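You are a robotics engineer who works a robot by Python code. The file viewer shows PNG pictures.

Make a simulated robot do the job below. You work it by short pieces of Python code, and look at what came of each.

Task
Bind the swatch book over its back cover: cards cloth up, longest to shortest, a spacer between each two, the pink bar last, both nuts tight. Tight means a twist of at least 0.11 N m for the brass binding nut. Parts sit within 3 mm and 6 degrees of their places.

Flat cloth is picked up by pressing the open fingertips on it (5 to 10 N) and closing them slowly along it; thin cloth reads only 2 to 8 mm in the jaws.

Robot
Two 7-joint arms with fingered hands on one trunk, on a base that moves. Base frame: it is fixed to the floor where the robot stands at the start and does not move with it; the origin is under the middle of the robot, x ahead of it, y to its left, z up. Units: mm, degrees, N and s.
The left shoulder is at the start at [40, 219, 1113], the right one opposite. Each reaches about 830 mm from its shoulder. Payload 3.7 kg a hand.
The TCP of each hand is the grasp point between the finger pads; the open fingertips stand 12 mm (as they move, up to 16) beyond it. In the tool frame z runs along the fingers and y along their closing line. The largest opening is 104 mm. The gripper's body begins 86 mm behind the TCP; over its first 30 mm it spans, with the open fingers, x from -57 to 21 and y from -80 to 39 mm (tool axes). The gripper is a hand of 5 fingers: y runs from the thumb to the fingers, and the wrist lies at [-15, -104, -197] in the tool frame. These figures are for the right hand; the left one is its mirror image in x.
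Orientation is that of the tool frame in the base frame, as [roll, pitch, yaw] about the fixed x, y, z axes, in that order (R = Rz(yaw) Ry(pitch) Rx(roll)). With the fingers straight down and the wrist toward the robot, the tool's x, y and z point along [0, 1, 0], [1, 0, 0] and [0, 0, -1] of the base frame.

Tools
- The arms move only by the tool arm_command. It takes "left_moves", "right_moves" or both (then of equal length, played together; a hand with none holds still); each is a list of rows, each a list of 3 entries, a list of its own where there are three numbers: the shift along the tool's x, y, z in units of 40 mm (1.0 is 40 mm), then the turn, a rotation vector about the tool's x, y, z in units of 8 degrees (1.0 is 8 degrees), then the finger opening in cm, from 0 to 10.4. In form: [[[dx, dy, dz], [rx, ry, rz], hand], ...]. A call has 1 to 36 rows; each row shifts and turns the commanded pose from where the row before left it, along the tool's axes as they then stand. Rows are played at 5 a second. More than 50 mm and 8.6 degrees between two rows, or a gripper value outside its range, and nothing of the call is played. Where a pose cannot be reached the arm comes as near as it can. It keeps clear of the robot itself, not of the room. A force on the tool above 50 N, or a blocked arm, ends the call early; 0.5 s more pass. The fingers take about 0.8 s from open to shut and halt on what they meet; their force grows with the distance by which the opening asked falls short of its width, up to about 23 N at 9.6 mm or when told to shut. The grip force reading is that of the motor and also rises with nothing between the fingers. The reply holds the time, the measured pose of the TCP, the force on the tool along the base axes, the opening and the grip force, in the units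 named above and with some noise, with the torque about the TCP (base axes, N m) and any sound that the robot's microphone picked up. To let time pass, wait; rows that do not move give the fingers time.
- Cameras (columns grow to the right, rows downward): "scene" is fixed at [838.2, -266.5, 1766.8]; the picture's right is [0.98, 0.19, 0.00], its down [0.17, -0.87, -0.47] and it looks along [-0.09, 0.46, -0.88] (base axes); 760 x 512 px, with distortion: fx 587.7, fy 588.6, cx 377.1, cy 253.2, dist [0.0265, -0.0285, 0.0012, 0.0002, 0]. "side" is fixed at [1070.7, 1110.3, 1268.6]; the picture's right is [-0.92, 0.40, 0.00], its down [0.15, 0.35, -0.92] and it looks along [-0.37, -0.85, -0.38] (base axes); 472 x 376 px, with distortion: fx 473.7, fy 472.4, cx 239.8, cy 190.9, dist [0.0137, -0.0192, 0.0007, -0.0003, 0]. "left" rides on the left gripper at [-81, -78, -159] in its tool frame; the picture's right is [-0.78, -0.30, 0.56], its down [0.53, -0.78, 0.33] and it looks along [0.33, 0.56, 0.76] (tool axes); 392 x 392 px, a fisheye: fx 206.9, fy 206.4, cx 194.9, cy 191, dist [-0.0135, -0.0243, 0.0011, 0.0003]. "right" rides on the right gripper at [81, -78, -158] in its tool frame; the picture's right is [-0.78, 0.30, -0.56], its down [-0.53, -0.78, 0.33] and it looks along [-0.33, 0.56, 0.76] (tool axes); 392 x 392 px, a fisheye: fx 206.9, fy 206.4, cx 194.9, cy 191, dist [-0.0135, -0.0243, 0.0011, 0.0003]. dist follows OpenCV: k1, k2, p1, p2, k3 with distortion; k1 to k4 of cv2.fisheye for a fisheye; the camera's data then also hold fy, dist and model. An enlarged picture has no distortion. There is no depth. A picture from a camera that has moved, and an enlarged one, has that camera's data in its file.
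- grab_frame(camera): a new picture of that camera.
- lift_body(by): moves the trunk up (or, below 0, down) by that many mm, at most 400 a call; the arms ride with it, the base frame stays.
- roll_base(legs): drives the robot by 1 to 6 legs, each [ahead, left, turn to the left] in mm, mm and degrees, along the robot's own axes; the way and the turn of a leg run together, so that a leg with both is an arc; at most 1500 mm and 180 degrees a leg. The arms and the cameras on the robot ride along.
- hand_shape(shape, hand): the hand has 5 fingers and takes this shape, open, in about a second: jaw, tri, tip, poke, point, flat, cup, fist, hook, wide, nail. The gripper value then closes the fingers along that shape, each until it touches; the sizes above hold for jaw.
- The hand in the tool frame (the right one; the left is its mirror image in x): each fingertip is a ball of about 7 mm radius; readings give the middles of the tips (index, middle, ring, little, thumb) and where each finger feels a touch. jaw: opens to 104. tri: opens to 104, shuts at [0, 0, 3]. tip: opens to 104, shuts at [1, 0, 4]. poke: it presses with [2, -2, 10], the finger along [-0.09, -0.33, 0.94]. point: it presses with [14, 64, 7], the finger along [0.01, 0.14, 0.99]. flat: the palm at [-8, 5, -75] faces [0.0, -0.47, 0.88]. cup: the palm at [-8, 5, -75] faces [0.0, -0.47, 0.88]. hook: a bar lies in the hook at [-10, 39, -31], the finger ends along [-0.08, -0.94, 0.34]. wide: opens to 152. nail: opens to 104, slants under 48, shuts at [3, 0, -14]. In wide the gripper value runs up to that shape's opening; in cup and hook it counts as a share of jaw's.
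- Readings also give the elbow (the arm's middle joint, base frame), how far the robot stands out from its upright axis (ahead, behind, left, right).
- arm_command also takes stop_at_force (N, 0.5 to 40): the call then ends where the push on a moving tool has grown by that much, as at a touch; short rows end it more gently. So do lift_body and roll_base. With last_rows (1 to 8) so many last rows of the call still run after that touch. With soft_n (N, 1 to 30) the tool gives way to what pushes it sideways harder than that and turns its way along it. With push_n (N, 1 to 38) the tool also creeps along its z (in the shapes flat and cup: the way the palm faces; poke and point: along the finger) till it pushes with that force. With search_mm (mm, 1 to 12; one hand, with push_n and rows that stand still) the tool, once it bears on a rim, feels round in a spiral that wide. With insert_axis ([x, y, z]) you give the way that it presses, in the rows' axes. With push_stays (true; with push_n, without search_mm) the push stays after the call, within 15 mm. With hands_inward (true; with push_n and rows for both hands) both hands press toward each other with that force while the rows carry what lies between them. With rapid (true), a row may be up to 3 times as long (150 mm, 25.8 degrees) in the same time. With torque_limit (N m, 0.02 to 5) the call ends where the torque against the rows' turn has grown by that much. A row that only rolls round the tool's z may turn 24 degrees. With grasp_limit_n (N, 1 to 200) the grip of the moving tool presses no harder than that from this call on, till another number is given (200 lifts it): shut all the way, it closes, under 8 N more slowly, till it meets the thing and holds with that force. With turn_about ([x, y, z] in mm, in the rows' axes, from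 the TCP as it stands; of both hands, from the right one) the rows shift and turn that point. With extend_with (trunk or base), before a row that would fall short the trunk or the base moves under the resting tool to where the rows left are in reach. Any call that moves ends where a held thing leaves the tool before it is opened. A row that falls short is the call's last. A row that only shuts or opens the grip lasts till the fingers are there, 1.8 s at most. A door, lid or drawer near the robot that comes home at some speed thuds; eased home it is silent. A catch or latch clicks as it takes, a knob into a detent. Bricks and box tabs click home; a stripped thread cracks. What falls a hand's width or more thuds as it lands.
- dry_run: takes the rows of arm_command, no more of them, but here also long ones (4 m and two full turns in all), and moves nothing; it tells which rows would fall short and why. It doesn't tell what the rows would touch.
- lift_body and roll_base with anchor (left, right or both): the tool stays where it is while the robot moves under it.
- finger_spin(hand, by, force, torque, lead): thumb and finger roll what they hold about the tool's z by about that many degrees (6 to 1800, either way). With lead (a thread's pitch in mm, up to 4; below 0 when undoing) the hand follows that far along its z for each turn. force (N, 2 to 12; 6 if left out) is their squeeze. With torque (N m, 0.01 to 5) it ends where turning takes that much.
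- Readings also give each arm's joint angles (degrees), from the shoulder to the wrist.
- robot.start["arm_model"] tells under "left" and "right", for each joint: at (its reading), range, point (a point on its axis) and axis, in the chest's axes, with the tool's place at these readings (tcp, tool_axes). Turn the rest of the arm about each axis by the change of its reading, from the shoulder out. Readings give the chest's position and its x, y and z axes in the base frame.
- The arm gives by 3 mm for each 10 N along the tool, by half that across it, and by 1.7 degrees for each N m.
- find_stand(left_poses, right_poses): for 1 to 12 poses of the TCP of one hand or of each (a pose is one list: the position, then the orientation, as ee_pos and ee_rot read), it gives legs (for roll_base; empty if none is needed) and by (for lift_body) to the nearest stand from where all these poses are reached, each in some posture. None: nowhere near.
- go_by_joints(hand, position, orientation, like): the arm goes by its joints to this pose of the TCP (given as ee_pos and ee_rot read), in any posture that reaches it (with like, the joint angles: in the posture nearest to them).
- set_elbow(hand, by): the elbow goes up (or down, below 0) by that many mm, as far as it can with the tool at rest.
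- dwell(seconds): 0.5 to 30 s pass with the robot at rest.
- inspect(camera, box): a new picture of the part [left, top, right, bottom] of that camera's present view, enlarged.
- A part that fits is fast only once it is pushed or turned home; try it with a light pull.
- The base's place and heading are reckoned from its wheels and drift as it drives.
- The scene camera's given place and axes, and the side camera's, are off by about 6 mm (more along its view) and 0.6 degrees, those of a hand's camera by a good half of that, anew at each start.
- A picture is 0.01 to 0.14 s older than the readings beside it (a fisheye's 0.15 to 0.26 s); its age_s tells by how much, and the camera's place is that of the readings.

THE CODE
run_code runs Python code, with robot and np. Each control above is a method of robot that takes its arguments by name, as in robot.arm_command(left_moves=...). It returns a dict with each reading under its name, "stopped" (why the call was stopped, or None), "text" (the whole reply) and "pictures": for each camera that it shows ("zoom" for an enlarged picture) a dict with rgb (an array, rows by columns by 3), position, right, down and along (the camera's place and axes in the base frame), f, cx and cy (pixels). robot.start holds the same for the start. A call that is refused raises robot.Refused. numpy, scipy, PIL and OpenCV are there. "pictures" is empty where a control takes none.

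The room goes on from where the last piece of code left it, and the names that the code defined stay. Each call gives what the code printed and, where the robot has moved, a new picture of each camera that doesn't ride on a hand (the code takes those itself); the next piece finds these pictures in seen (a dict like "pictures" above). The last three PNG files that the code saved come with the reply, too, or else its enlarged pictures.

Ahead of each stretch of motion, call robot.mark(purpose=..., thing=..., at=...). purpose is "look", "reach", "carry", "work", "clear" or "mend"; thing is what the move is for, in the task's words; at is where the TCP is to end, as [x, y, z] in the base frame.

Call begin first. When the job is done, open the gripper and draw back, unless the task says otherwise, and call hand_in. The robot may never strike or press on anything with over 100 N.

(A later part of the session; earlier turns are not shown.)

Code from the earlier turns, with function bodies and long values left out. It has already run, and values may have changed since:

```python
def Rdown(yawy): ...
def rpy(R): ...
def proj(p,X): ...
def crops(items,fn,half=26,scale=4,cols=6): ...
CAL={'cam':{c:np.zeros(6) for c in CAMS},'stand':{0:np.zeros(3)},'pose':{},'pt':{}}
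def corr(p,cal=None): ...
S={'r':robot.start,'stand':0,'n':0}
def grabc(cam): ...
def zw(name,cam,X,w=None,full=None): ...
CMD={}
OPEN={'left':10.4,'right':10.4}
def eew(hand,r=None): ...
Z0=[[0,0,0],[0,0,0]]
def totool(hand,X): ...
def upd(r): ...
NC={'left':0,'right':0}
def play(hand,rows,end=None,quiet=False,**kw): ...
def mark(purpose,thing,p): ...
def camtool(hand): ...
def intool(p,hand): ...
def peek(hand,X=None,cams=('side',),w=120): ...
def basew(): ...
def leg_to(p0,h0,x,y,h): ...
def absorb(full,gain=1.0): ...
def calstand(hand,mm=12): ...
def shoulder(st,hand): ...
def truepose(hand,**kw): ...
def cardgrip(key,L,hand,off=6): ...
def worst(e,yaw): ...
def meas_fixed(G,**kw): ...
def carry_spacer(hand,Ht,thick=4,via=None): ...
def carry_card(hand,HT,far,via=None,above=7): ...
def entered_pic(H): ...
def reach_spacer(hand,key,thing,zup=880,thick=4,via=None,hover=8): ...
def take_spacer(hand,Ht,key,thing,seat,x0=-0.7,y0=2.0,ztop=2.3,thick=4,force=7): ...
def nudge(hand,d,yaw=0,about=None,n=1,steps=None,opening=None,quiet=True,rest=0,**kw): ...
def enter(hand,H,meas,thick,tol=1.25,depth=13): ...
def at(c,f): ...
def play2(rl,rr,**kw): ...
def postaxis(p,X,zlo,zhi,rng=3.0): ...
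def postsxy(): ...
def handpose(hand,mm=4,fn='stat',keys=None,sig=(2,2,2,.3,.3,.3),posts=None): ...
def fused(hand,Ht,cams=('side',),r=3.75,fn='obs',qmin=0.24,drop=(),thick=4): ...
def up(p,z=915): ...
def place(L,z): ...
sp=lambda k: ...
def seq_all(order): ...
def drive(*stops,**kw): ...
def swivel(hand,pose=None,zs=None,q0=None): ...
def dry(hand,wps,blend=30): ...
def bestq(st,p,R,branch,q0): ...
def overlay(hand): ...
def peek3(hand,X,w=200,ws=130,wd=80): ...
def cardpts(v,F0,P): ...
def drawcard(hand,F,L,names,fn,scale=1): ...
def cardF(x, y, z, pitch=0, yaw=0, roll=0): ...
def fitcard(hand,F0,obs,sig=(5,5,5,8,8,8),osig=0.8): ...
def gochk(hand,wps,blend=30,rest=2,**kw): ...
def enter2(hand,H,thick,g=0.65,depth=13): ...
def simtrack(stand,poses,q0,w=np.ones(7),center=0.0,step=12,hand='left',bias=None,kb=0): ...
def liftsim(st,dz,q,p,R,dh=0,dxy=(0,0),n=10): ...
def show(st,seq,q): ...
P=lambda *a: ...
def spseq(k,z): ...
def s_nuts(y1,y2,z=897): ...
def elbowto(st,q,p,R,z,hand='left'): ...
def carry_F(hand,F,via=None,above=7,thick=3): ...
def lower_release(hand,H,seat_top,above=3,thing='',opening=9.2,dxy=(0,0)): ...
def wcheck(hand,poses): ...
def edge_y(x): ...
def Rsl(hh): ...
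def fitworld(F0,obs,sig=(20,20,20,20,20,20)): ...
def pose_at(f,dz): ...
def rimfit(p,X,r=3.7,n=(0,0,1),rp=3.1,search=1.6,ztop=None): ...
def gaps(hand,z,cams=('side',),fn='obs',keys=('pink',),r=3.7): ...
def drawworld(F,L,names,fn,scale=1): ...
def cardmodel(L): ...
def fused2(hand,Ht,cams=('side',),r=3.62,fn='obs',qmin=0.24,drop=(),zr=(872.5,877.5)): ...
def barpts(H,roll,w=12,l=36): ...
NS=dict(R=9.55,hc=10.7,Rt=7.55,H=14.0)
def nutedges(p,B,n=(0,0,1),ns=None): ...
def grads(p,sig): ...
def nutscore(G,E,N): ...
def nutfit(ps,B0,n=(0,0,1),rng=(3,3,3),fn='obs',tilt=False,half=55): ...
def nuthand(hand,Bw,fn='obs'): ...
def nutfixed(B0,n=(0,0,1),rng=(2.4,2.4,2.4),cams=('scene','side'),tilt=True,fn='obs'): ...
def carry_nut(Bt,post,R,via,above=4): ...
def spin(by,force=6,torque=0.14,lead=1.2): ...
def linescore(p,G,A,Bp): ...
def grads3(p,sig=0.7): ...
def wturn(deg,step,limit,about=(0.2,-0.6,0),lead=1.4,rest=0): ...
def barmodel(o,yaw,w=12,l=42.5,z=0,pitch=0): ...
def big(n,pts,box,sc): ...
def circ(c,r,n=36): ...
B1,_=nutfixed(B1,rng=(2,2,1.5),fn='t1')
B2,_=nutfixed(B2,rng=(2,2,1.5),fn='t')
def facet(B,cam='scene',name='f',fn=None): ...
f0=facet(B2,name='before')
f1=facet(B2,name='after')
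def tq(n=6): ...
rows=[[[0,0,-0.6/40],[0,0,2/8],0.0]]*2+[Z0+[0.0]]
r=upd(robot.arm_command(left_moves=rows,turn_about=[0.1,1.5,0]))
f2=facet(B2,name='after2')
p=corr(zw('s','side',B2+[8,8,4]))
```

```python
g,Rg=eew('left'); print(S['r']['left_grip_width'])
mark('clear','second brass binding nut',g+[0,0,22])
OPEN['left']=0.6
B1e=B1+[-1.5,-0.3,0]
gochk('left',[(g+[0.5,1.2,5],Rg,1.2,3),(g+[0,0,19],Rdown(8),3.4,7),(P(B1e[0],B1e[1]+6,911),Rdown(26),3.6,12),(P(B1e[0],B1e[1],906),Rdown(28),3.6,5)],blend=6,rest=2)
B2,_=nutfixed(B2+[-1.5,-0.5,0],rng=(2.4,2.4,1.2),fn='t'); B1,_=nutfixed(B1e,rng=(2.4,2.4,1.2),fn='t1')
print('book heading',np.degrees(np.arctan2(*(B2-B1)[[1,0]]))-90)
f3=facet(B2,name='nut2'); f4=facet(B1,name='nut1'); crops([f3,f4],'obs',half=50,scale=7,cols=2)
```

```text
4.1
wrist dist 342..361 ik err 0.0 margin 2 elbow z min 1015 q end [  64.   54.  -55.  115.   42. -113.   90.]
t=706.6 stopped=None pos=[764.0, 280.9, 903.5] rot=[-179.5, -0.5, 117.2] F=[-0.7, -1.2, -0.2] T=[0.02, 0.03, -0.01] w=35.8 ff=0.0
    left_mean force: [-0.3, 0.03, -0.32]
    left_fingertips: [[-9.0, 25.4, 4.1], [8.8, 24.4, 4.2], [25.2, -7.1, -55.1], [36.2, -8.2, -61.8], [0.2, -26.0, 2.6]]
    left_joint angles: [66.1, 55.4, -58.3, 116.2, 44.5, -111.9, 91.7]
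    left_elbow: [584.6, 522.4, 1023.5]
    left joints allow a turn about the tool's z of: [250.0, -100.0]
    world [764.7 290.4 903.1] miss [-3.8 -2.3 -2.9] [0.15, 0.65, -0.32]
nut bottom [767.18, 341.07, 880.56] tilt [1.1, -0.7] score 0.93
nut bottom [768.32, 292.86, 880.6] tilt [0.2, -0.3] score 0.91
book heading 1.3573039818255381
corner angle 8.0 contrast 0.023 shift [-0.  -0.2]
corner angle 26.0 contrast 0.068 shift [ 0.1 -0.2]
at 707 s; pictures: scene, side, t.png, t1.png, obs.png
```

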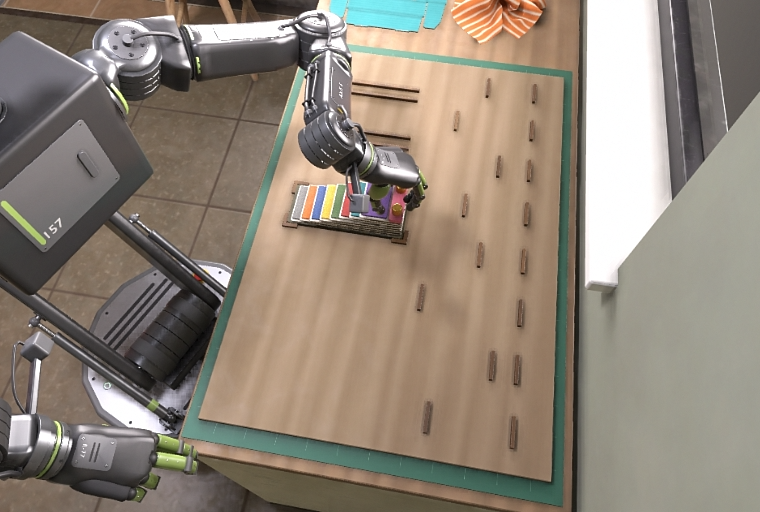

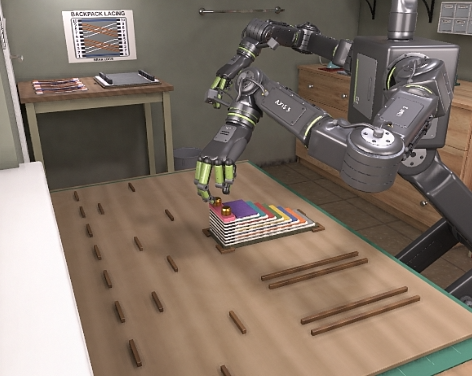

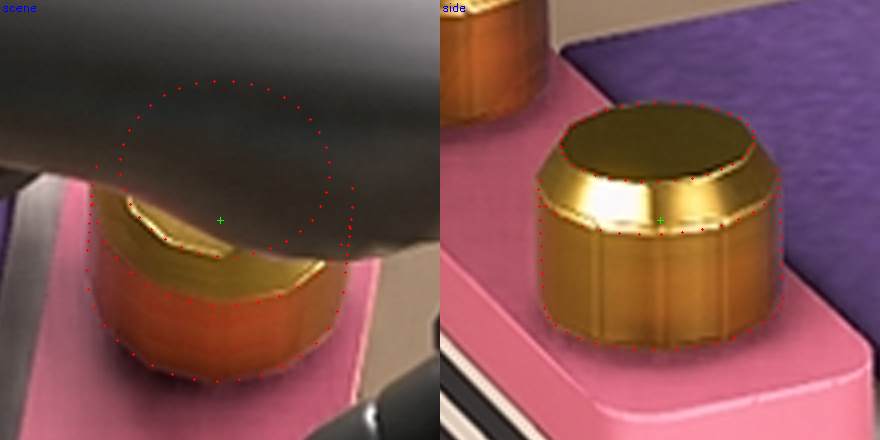

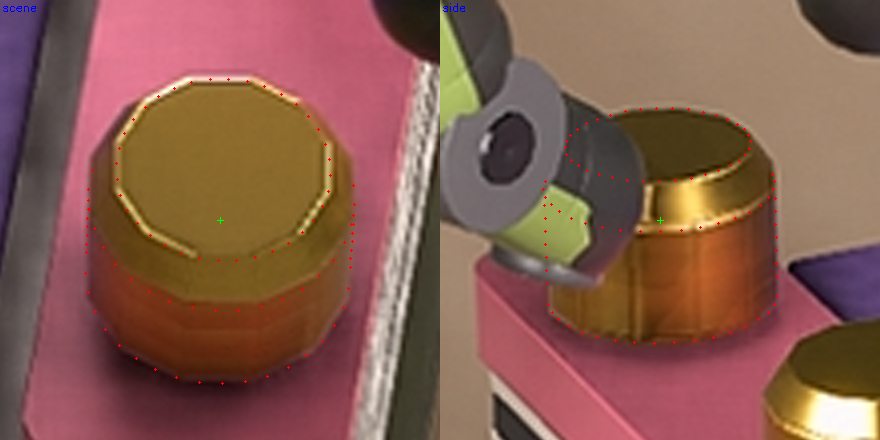

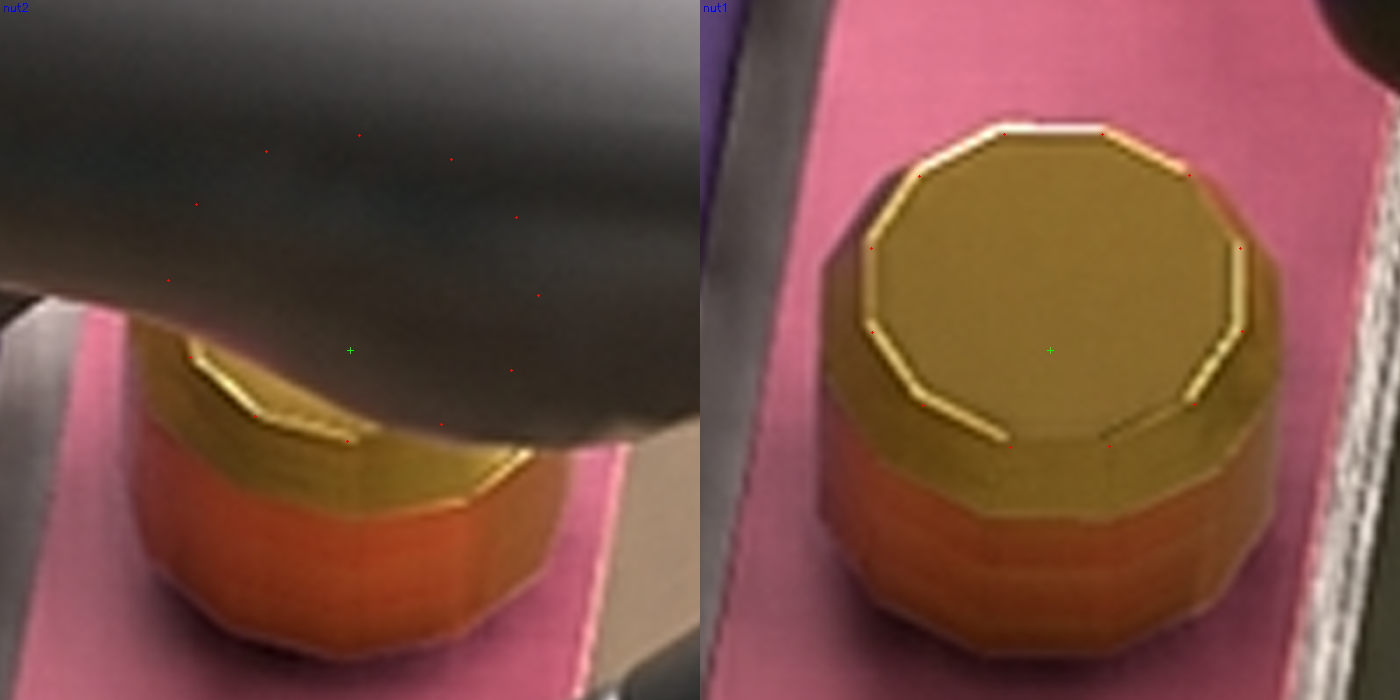

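```python
Rt=Rdown(28); c=P(B1[0],B1[1],0)-Rt@np.array([0.3,1.2,0])*[1,1,0]; CMD.pop('left',None)
mark('reach','first brass binding nut',c+[0,0,890.8])
gochk('left',[(c+[0,0,899],Rt,3.6,4),(c+[0,0,891.0],Rt,3.3,4)],blend=3,rest=2)
off=nuthand('left',B1); print('nut in tool by hand camera',totool('left',[B1-off]),'by fixed',totool('left',[B1]))
```

```text
wrist dist 359..359 ik err 0.0 margin 4 elbow z min 1020 q end [  64.   56.  -59.  116.   43. -110.   92.]
t=708.3 stopped=None pos=[766.4, 281.3, 891.5] rot=[179.8, 0.2, 117.5] F=[0.5, -0.6, -0.2] T=[0.02, 0.0, -0.04] w=33.2 ff=0.1
    left_mean force: [-0.07, -0.05, -0.08]
    left_fingertips: [[-9.5, 23.0, 4.1], [9.0, 22.8, 3.6], [25.2, -7.1, -55.1], [36.0, -8.1, -61.5], [0.6, -23.3, 3.2]]
    left_joint angles: [64.4, 55.7, -58.9, 116.2, 42.6, -110.4, 92.8]
    left_elbow: [582.8, 519.4, 1019.7]
    left joints allow a turn about the tool's z of: [250.0, -80.0]
    world [767.3 291.3 891. ] miss [-0.1 -0.7  0. ] [0.01, -0.16, 0.06]
nut bottom [768.84, 293.26, 880.6] tilt [0.0, 0.0] score 0.37
nut in tool by hand camera [[ 1.   2.2 10.4]] by fixed [[ 0.9  1.6 10.4]]
at 708 s; pictures: scene, side, obs.png
```

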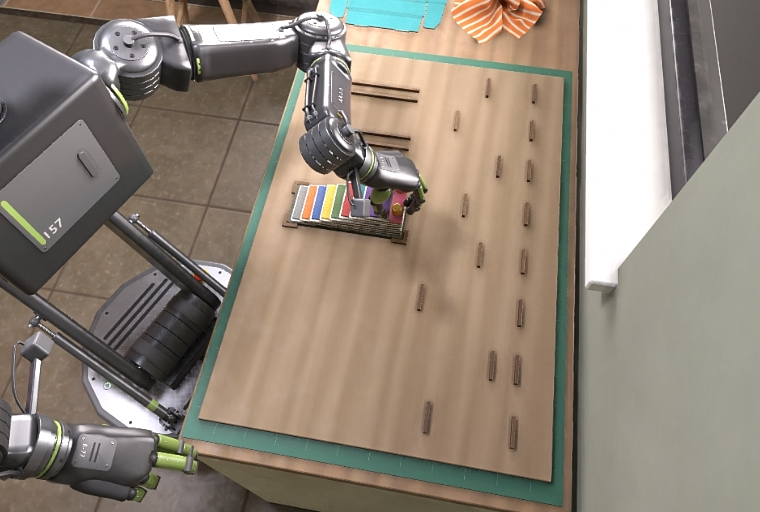

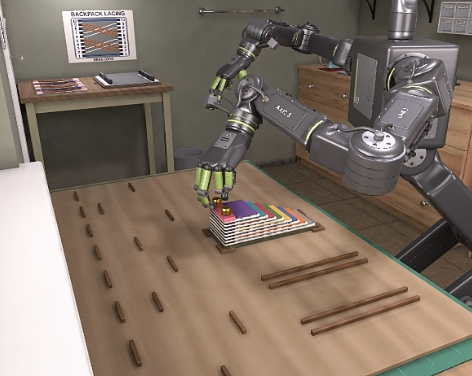

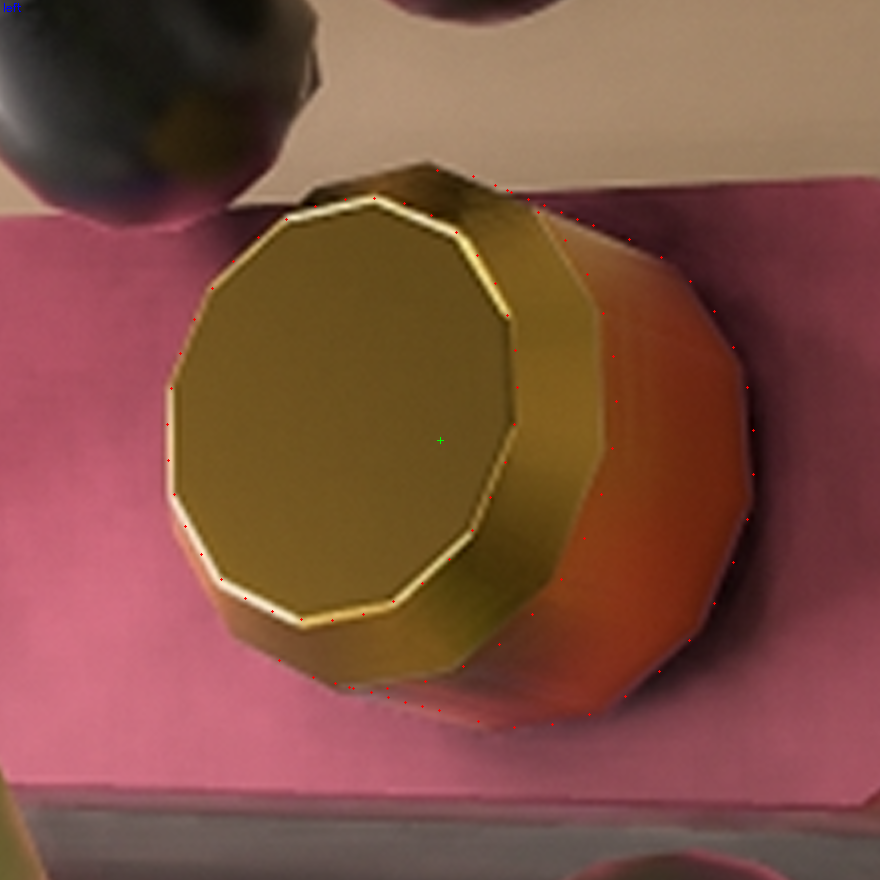

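```python
r=play('left',[[[0.1/40,0.3/40,0.15/40],[0,0,0],2.7],[[0.1/40,0.3/40,0.15/40],[0,0,0],2.2],Z0+[0.0],Z0+[0.0]],grasp_limit_n=16)
off=nuthand('left',B1,fn=None); print('nut in tool by hand camera',totool('left',[B1-off]),'by fixed',totool('left',[B1]))
f0=facet(B1,name='before')
peek3('left',B1+[0,0,7],w=90,ws=127,wd=79)
```

```text
t=710.2 stopped=None pos=[767.3, 282.9, 892.1] rot=[179.8, 0.2, 117.5] F=[-0.8, 0.3, 0.2] T=[0.05, -0.02, -0.03] w=17.4 ff=16.1
    left_mean force: [-0.71, -0.9, -0.02]
    left_fingertips: [[-7.6, 12.8, 2.8], [8.5, 15.1, 2.8], [25.1, -5.4, -64.5], [36.0, -6.5, -69.1], [-1.1, -11.8, 2.5]]
    left_touch: [[-3.2, 10.3, 3.6], [5.9, 11.4, 2.7], -, -, [0.2, -7.5, 2.4]]
    left_joint angles: [64.3, 55.8, -58.9, 116.2, 42.5, -110.1, 92.7]
    left_elbow: [584.1, 520.1, 1016.9]
    left joints allow a turn about the tool's z of: [250.0, -80.0]
    world [767.8 291.5 891.5] miss [-0.  -0.6  0.8] [-0.01, -0.13, -0.02]
nut bottom [769.92, 293.76, 880.6] tilt [0.0, 0.0] score 0.37
nut in tool by hand camera [[ 1.   2.9 10.9]] by fixed [[ 0.9  1.1 10.9]]
corner angle 27.0 contrast 0.060 shift [1.5 1. ]
at 710 s; pictures: scene, side, t1.png, t.png
```

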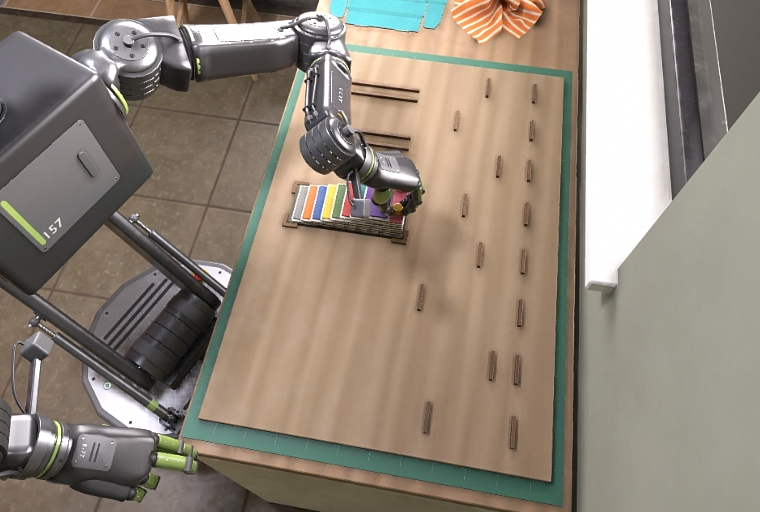

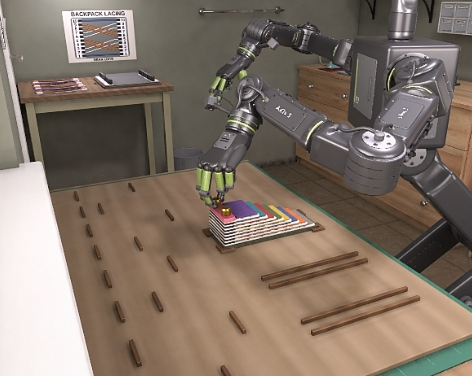

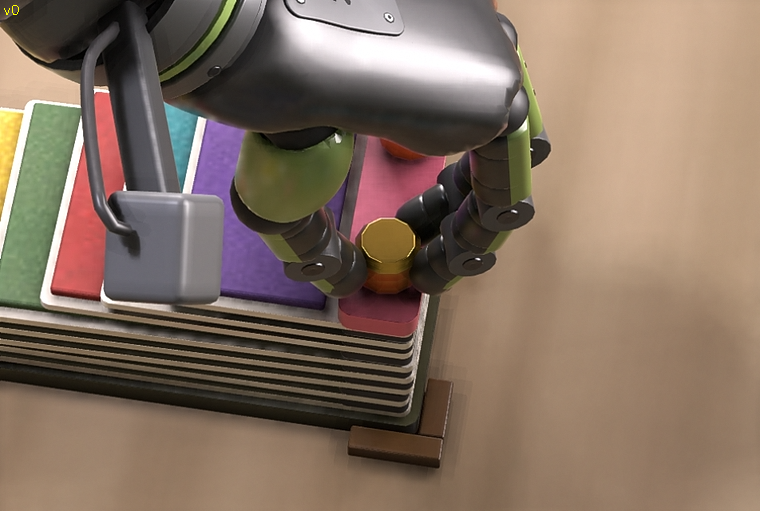

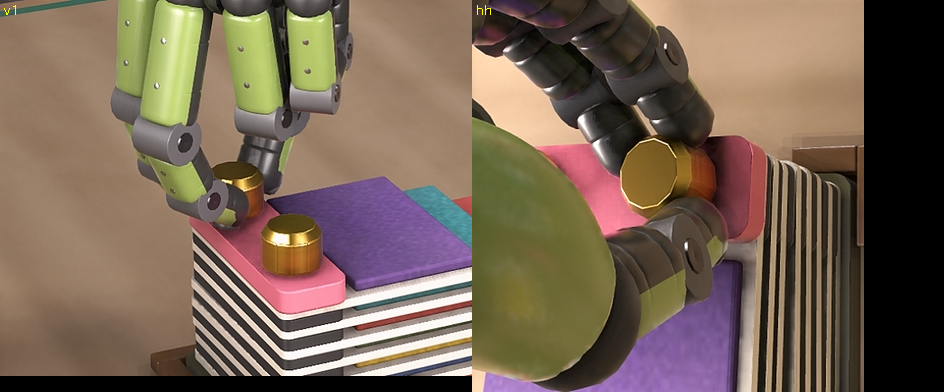

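```python
B1=B1+[1.5,1.0,0]
mark('work','first brass binding nut',P(B1[0]-2,B1[1]-1,891))
r=wturn(63,3,0.14,about=(0.9,2.5,0),lead=4.0)
t1=tq(4)
f1=facet(B1,name='after'); crops([f0,f1],'obs',half=50,scale=7,cols=2)
peek3('left',B1+[0,0,7],w=90,ws=127,wd=79)
```

```text
turned 63.0 stopped None T [0.08, -0.02, 0.05] F [-3.4, -0.6, -1.4] w 7.7 ff 15.4 
   tips [-8.8, 6.7, 1.4] [-5.4, -5.0, 1.0] touch [[-7.3, 6.0, 2.3], [8.3, 9.2, 4.6], None, None, [-3.5, -5.1, 3.8]] tcp [767.4 295.3 890.6] t 716.0
Tz [0.03, 0.01, 0.05, 0.04] mean [-0.008, 0.01, 0.032] F [-2.9, -0.95, -0.5] touch [[-6.6, 6.6, 6.1], [9.6, 9.4, 3.2], None, None, [-2.1, -5.5, 3.9]] tips [[-8.5, 4.8, 1.6], [9.6, 10.3, 2.2], [-5.2, -5.1, 1.0]]
corner angle 29.0 contrast 0.027 shift [0.4 2.4]
at 718 s; pictures: scene, side, obs.png, t1.png, t.png
```

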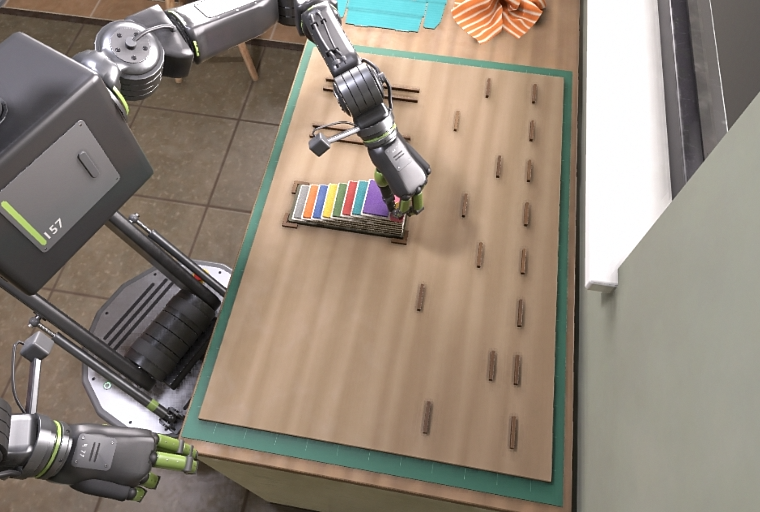

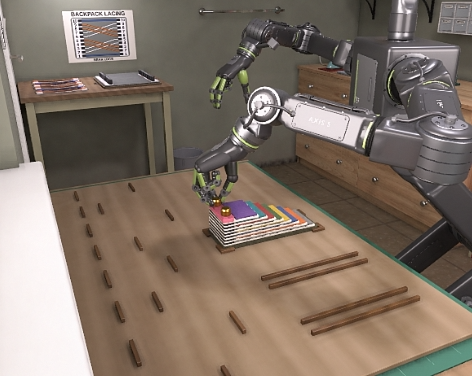

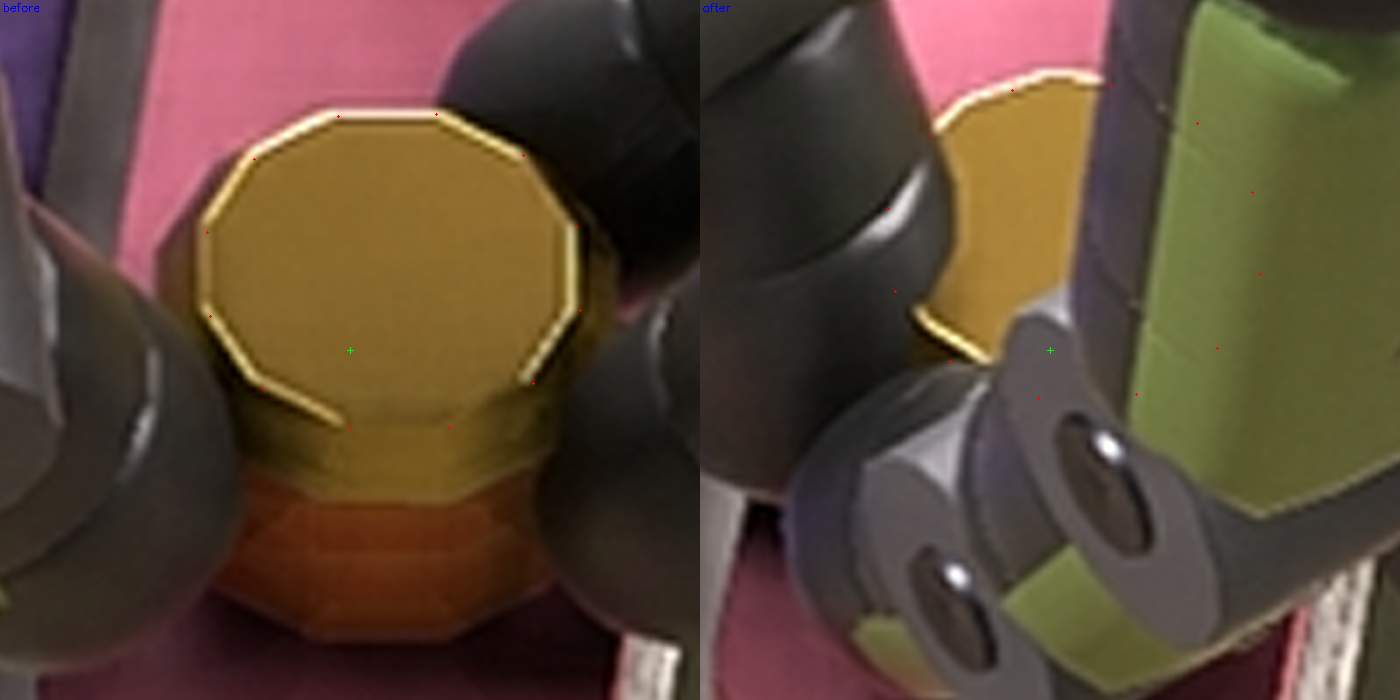

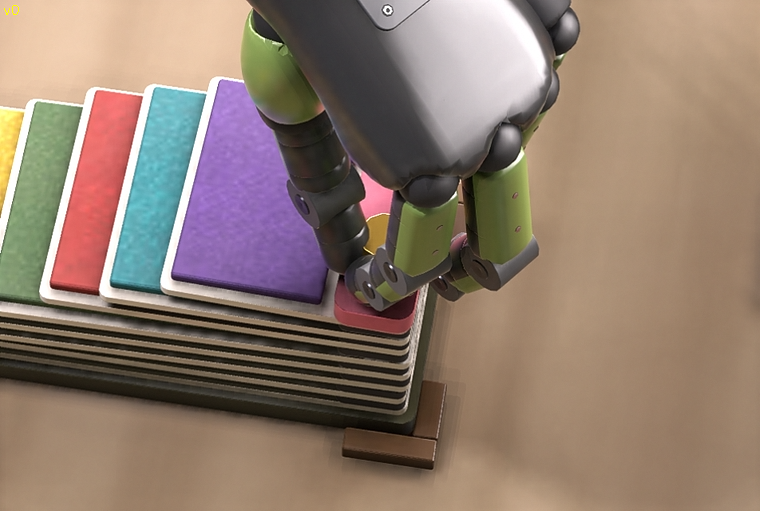

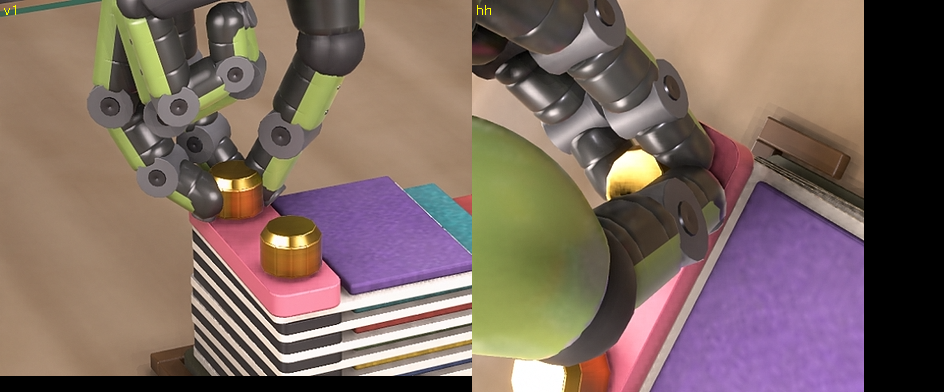

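```python
mark('mend','first brass binding nut',P(B1[0]-1,B1[1],891))
play('left',[Z0+[2.2],Z0+[3.4]],quiet=True); CMD.pop('left',None)
B1,_=nutfixed(B1+[0,1.5,0],rng=(2.7,2.7,0.9),fn=None,tilt=False)
Rt=Rdown(28); c=P(B1[0],B1[1],891.0)-Rt@np.array([-0.7,1.6,0])*[1,1,0]
gochk('left',[(c,Rt,3.3,4)],blend=3,rest=2)
B1,_=nutfixed(B1,rng=(1.5,1.5,0.9),fn=None,tilt=False)
off=nuthand('left',B1,fn='t1'); print('nut in tool by hand camera',totool('left',[B1-off]),'by fixed',totool('left',[B1]))
f1=facet(B1,name='after'); crops([f0,f1],'obs',half=50,scale=7,cols=2)
```

```text
nut bottom [770.25, 295.08, 880.59] tilt [0.0, 0.0] score 1.04
wrist dist 344..360 ik err 0.0 margin 6 elbow z min 1021 q end [  66.   57.  -60.  116.   44. -109.   92.]
t=722.1 stopped=None pos=[767.4, 284.6, 890.2] rot=[179.8, 0.0, 117.6] F=[-0.2, 0.5, -0.3] T=[-0.01, 0.0, 0.01] w=31.0 ff=0.1
    left_mean force: [-0.03, 0.94, -0.14]
    left_fingertips: [[-7.8, 23.9, 4.2], [8.1, 23.5, 4.0], [24.6, -7.0, -56.6], [36.7, -7.4, -62.1], [0.1, -24.8, 3.3]]
    left_joint angles: [64.9, 56.4, -59.6, 116.2, 43.1, -109.8, 92.8]
    left_elbow: [584.9, 521.7, 1022.1]
    left joints allow a turn about the tool's z of: [250.0, -100.0]
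    world [768.4 293.6 890.4] miss [-0.2 -1.4 -0.6] [0.09, -0.1, 0.08]
nut bottom [770.43, 295.05, 880.65] tilt [0.0, 0.0] score 1.02
nut bottom [771.42, 294.68, 880.65] tilt [0.0, 0.0] score 0.39
nut in tool by hand camera [[-0.5  3.2  9.7]] by fixed [[0.3 2.5 9.7]]
corner angle 17.0 contrast 0.083 shift [ 0.1 -0.2]
at 722 s; pictures: scene, side, t1.png, obs.png
```

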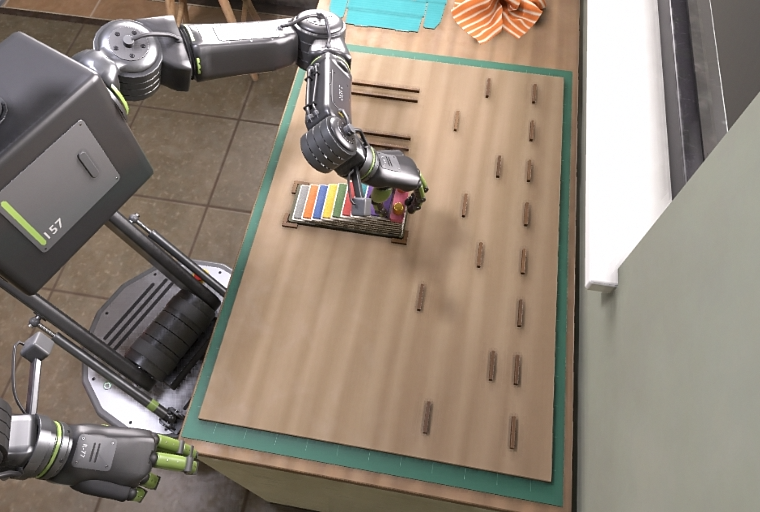

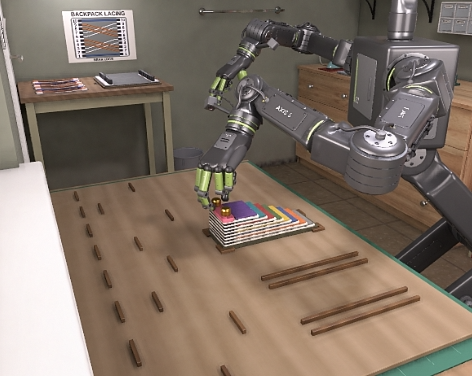

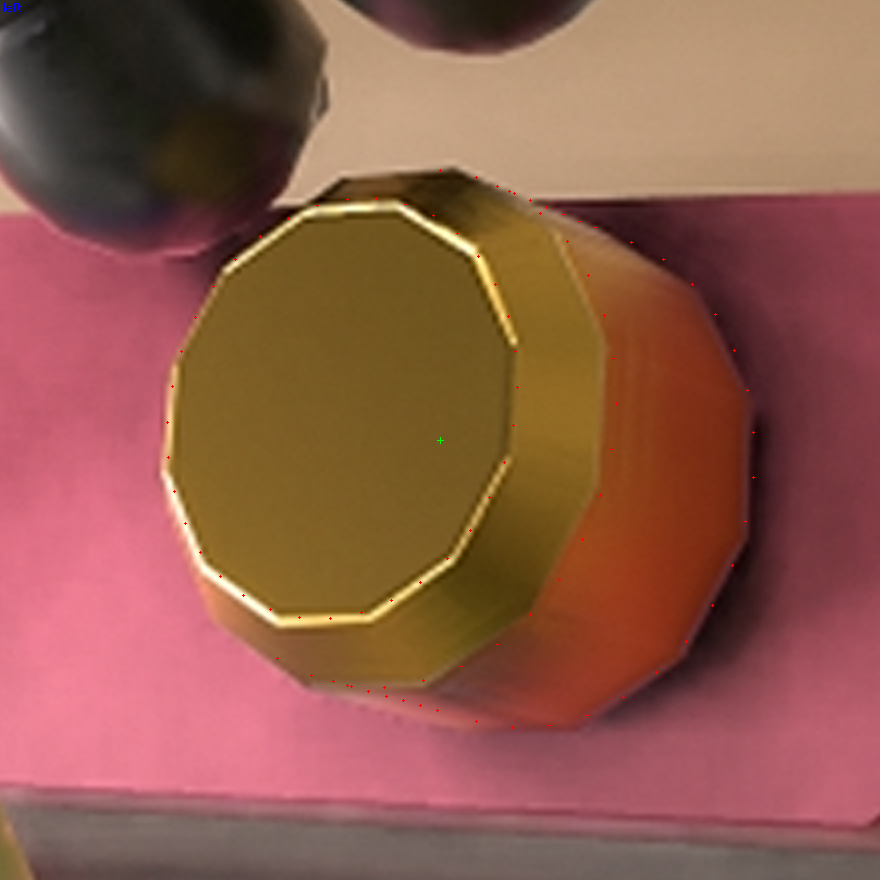

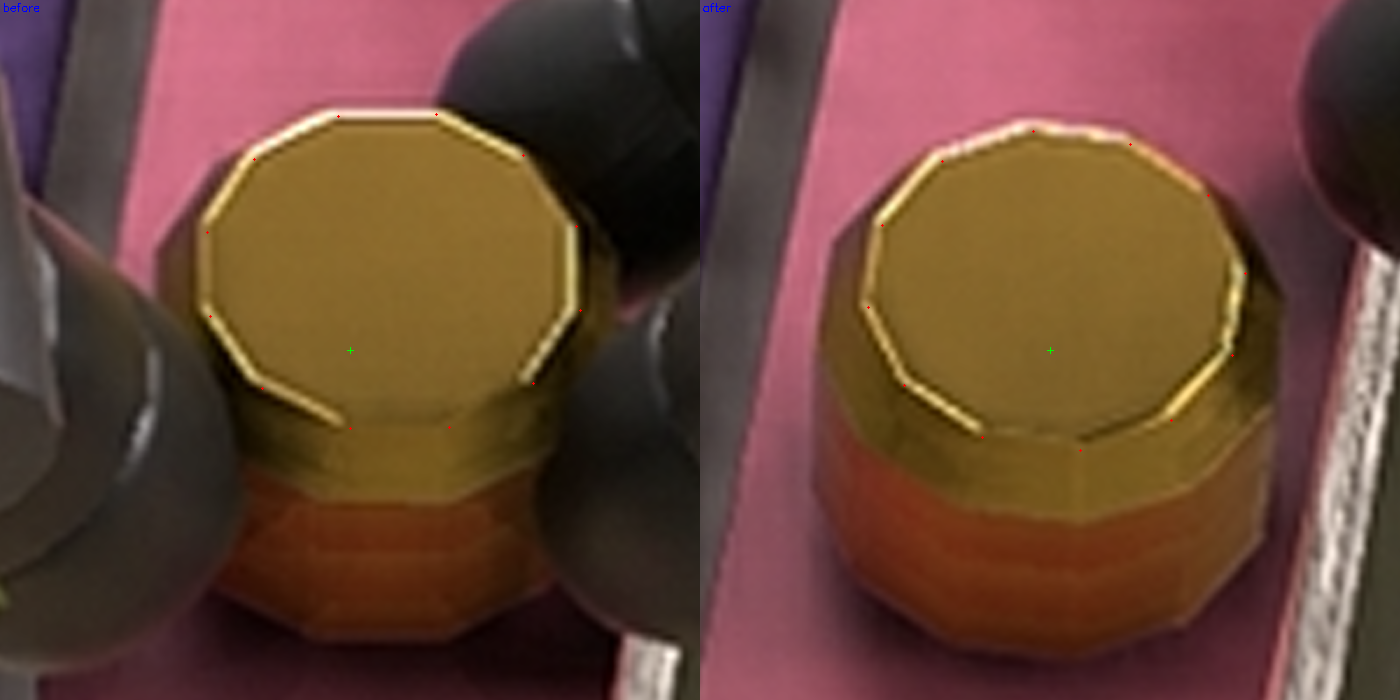

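```python
mark('work','first brass binding nut',P(B1[0]-1.5,B1[1]-0.5,890.6))
r=play('left',[[[0.2/40,0.6/40,0],[0,0,0],2.6],[[0.2/40,0.6/40,0],[0,0,0],2.1],Z0+[0.0],Z0+[0.0]],grasp_limit_n=17)
def ntool():
    full=grabc('left'); CAL['pose'].pop(full['pose'],None); pz=corr(zw('nh','left',B1+[0,0,7],w=60,full=full)); b,_=nutfit([pz],B1,rng=(3.6,3.6,0),fn=None); t=totool('left',[b])[0]; print('nut in tool',t); return t
t=ntool()
```

```text
t=723.8 stopped=None pos=[767.6, 284.9, 892.3] rot=[179.9, 0.0, 117.5] F=[-1.2, -0.9, 1.4] T=[0.01, -0.05, 0.01] w=18.0 ff=16.7
    left_mean force: [-2.04, -0.72, 0.57]
    left_fingertips: [[-8.9, 13.5, 3.4], [9.2, 14.2, 2.0], [25.0, -5.7, -64.7], [36.7, -6.0, -70.9], [-1.0, -11.8, 0.6]]
    left_touch: [[-6.6, 10.0, 3.5], [5.6, 10.3, 1.2], -, -, [-0.9, -6.7, 1.2]]
    left_joint angles: [65.0, 56.4, -59.5, 116.1, 43.2, -109.6, 92.6]
    left_elbow: [583.3, 521.2, 1022.7]
    left joints allow a turn about the tool's z of: [250.0, -100.0]
    world [767.6 294.4 891.1] miss [-1.7 -1.   0.3] [0.04, -0.0, -0.05]
nut bottom [769.57, 294.82, 880.65] tilt [0.0, 0.0] score 0.38
nut in tool [-0.6  1.9 10.5]
at 724 s; pictures: scene, side, 2219_zoom.png
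```

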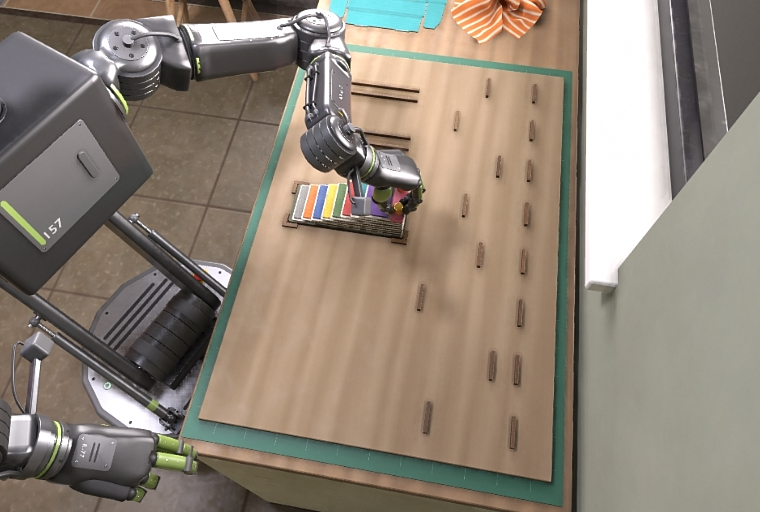

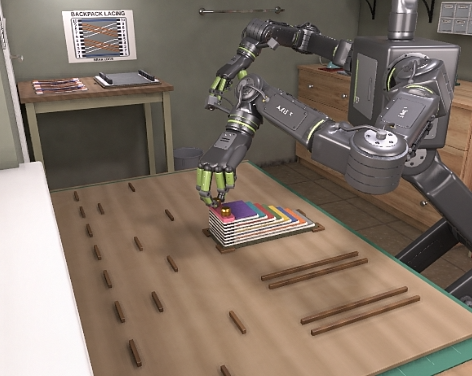

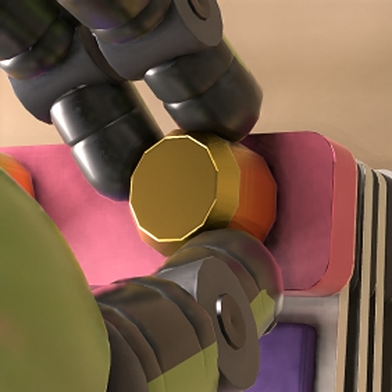

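```python
def tturn(deg,step,dx=0,dz=0,limit=0.19,about=(-0.4,1.7,0)):
    n=max(1,int(round(deg/step))); rows=[[[dx/n/40,0,dz/n/40],[0,0,deg/n/8],0.0]]*n; y0=rpy(eew('left')[1])[2]
    r=upd(robot.arm_command(left_moves=rows,turn_about=list(about),torque_limit=limit)); S['n']+=1; CMD.pop('left',None); NC['left']=0
    print('turned %.1f'%((y0-rpy(eew('left')[1])[2]+180)%360-180),'stopped',r['stopped'],'T',r['left_ft_torque'],'F',r['left_force'],'w',r['left_grip_width'],'ff',r['left_finger_force'],'\n   tips',[r['left_fingertips'][i] for i in(0,1,4)],'touch',r.get('left_touch'),'tcp',eew('left')[0],[l for l in r['text'].split('\n') if 'sound' in l or 'crack' in l])
    return r
r=tturn(18,3,dx=0.6,dz=0.7)
tq(2); t=ntool()
f2=facet(B1,name='after'); crops([f1,f2],'obs',half=50,scale=7,cols=2)
```

```text
turned 17.8 stopped None T [0.03, -0.04, 0.04] F [-2.8, -0.5, 2.8] w 16.6 ff 17.5 
   tips [[-7.9, 15.7, 2.6], [9.0, 11.6, 2.0], [-3.4, -12.2, 1.8]] touch [[-5.2, 11.3, 3.4], [5.0, 9.1, 4.7], None, None, [-3.1, -7.4, 0.8]] tcp [769.1 296.2 890.7] []
Tz [0.06, 0.13] mean [0.035, -0.03, 0.095] F [-2.3, 0.5, 3.25] touch [[-4.6, 12.7, 3.2], [6.5, 8.9, 4.5], None, None, [-1.8, -7.7, 1.4]] tips [[-7.9, 15.7, 2.6], [9.1, 13.3, 2.3], [-3.4, -12.2, 1.8]]
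nut bottom [771.79, 295.2, 880.65] tilt [0.0, 0.0] score 0.40
nut in tool [-1.2  2.5 10.1]
corner angle 16.0 contrast 0.048 shift [ 0.1 -0.2]
at 727 s; pictures: scene, side, obs.png
```

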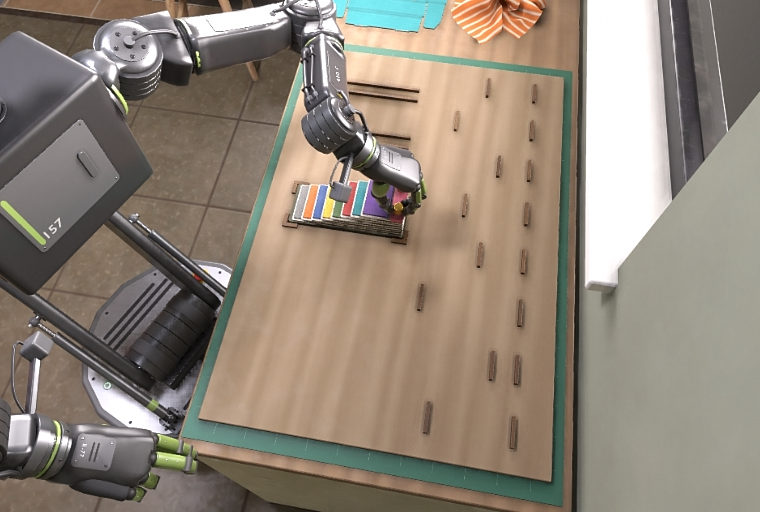

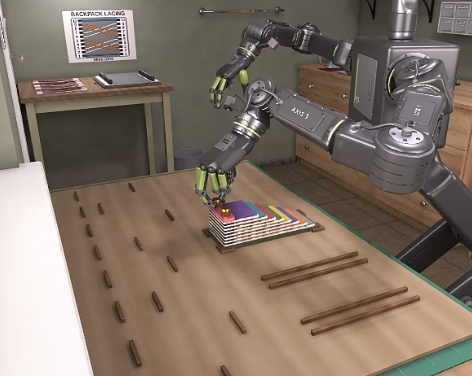

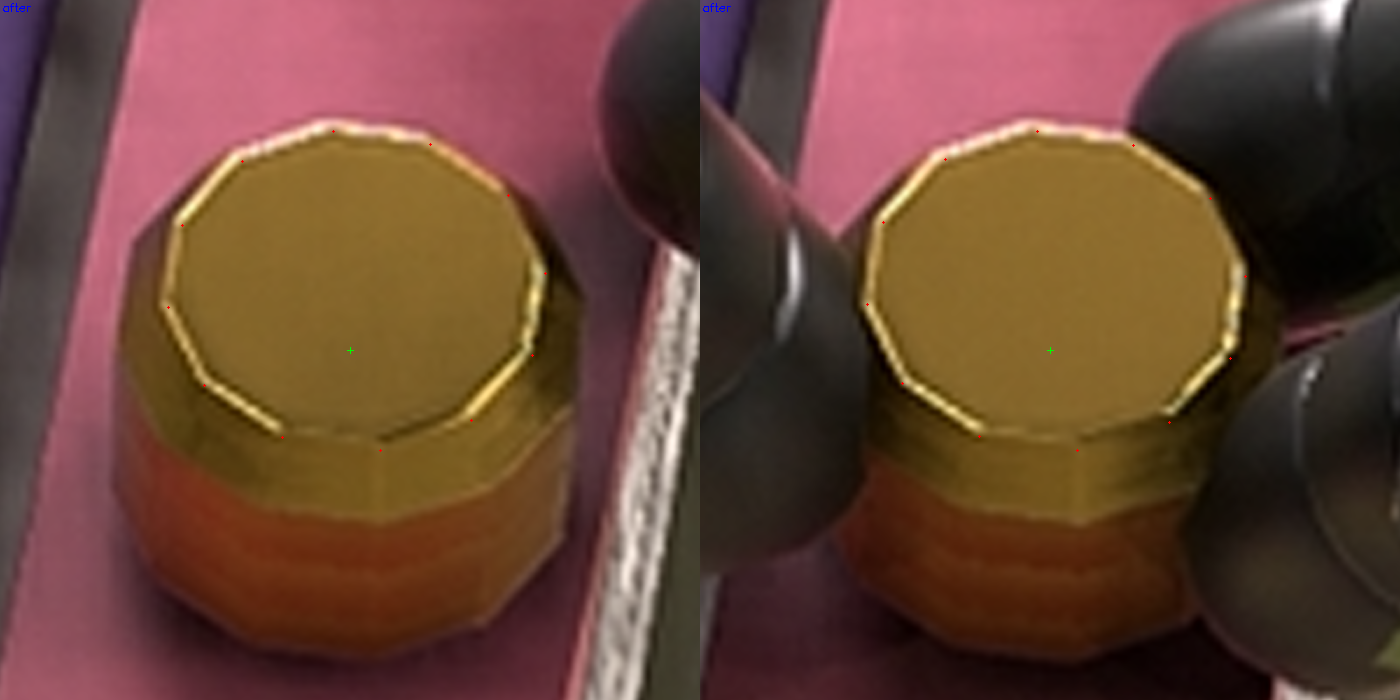

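```python
r=tturn(9,3,dx=1.7,dz=-0.6,about=(-1.2,2.2,0))
tq(3); t=ntool()
f3=facet(B1,name='after2'); crops([f2,f3],'obs',half=50,scale=7,cols=2)
```

```text
turned 8.8 stopped None T [0.0, -0.09, 0.14] F [-1.1, -3.4, 0.5] w 16.1 ff 16.8 
   tips [[-7.9, 14.7, 4.1], [9.9, 11.9, 1.6], [-2.5, -11.7, 1.8]] touch [[-5.4, 11.0, 3.0], [6.2, 9.5, 4.2], None, None, [-2.0, -6.7, 1.8]] tcp [767.2 297.  890.4] []
Tz [0.13, 0.16, 0.14] mean [0.027, -0.06, 0.143] F [-1.83, -2.07, 0.0] touch [[-5.1, 10.7, 2.8], [6.3, 8.2, 4.6], None, None, [-0.1, -8.0, 0.7]] tips [[-7.9, 14.7, 4.1], [9.9, 11.9, 1.6], [-1.0, -11.4, 2.1]]
nut bottom [769.82, 295.16, 880.65] tilt [0.0, 0.0] score 0.40
nut in tool [-2.1  2.9  9.5]
corner angle 18.0 contrast 0.060 shift [ 0.1 -0. ]
at 729 s; pictures: scene, side, obs.png
```

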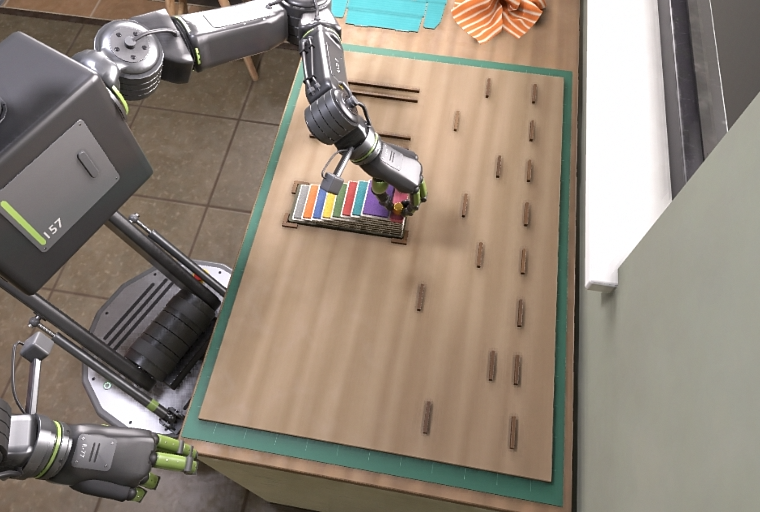

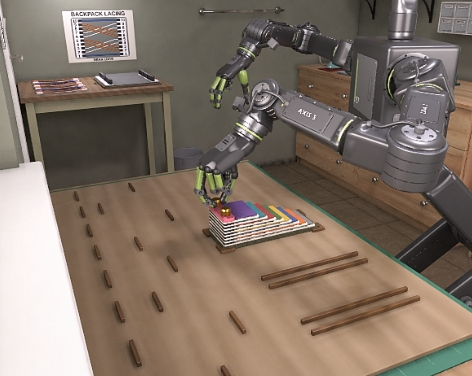

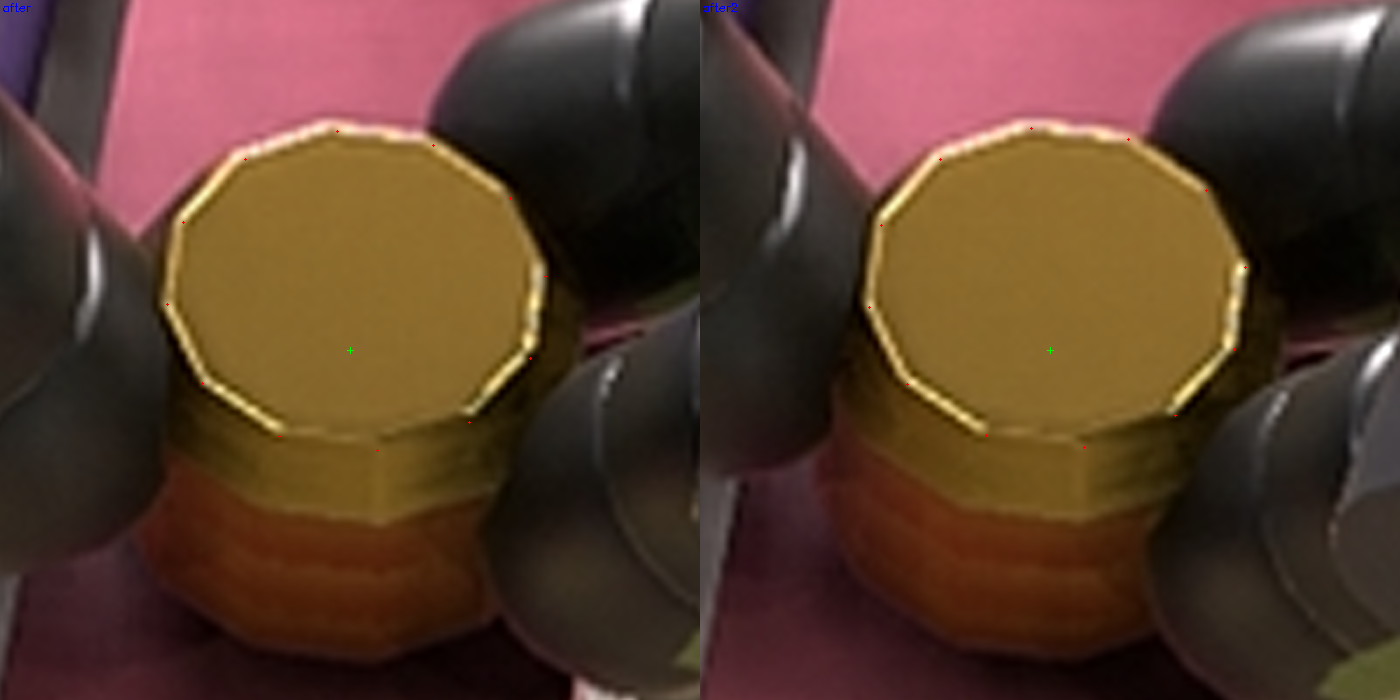

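```python
r=tturn(6,2,dx=0.0,dz=0.0,limit=0.06,about=(-1.6,2.4,0))
tq(2)
f4=facet(B1,name='after3'); crops([f3,f4],'obs',half=50,scale=7,cols=2)
```

```text
turned 5.9 stopped None T [-0.03, -0.1, 0.16] F [-1.7, -0.1, -0.5] w 16.4 ff 17.4 
   tips [[-7.9, 14.7, 4.1], [9.9, 11.9, 1.6], [-1.0, -11.4, 2.1]] touch [[-5.6, 12.0, 4.1], [5.9, 9.0, 4.1], None, None, [-0.1, -6.8, 1.5]] tcp [767.1 297.6 889.9] []
Tz [0.18, 0.01] mean [-0.01, -0.04, 0.095] F [-0.05, -1.0, 0.35] touch [[-6.8, 10.0, 2.5], None, None, None, [6.1, -0.6, -1.3]] tips [[-8.8, 14.1, 2.5], [9.1, 10.4, 0.9], [10.9, -2.5, -2.8]]
corner angle 14.0 contrast 0.086 shift [-1.2 -0.6]
at 731 s; pictures: scene, side, obs.png
```

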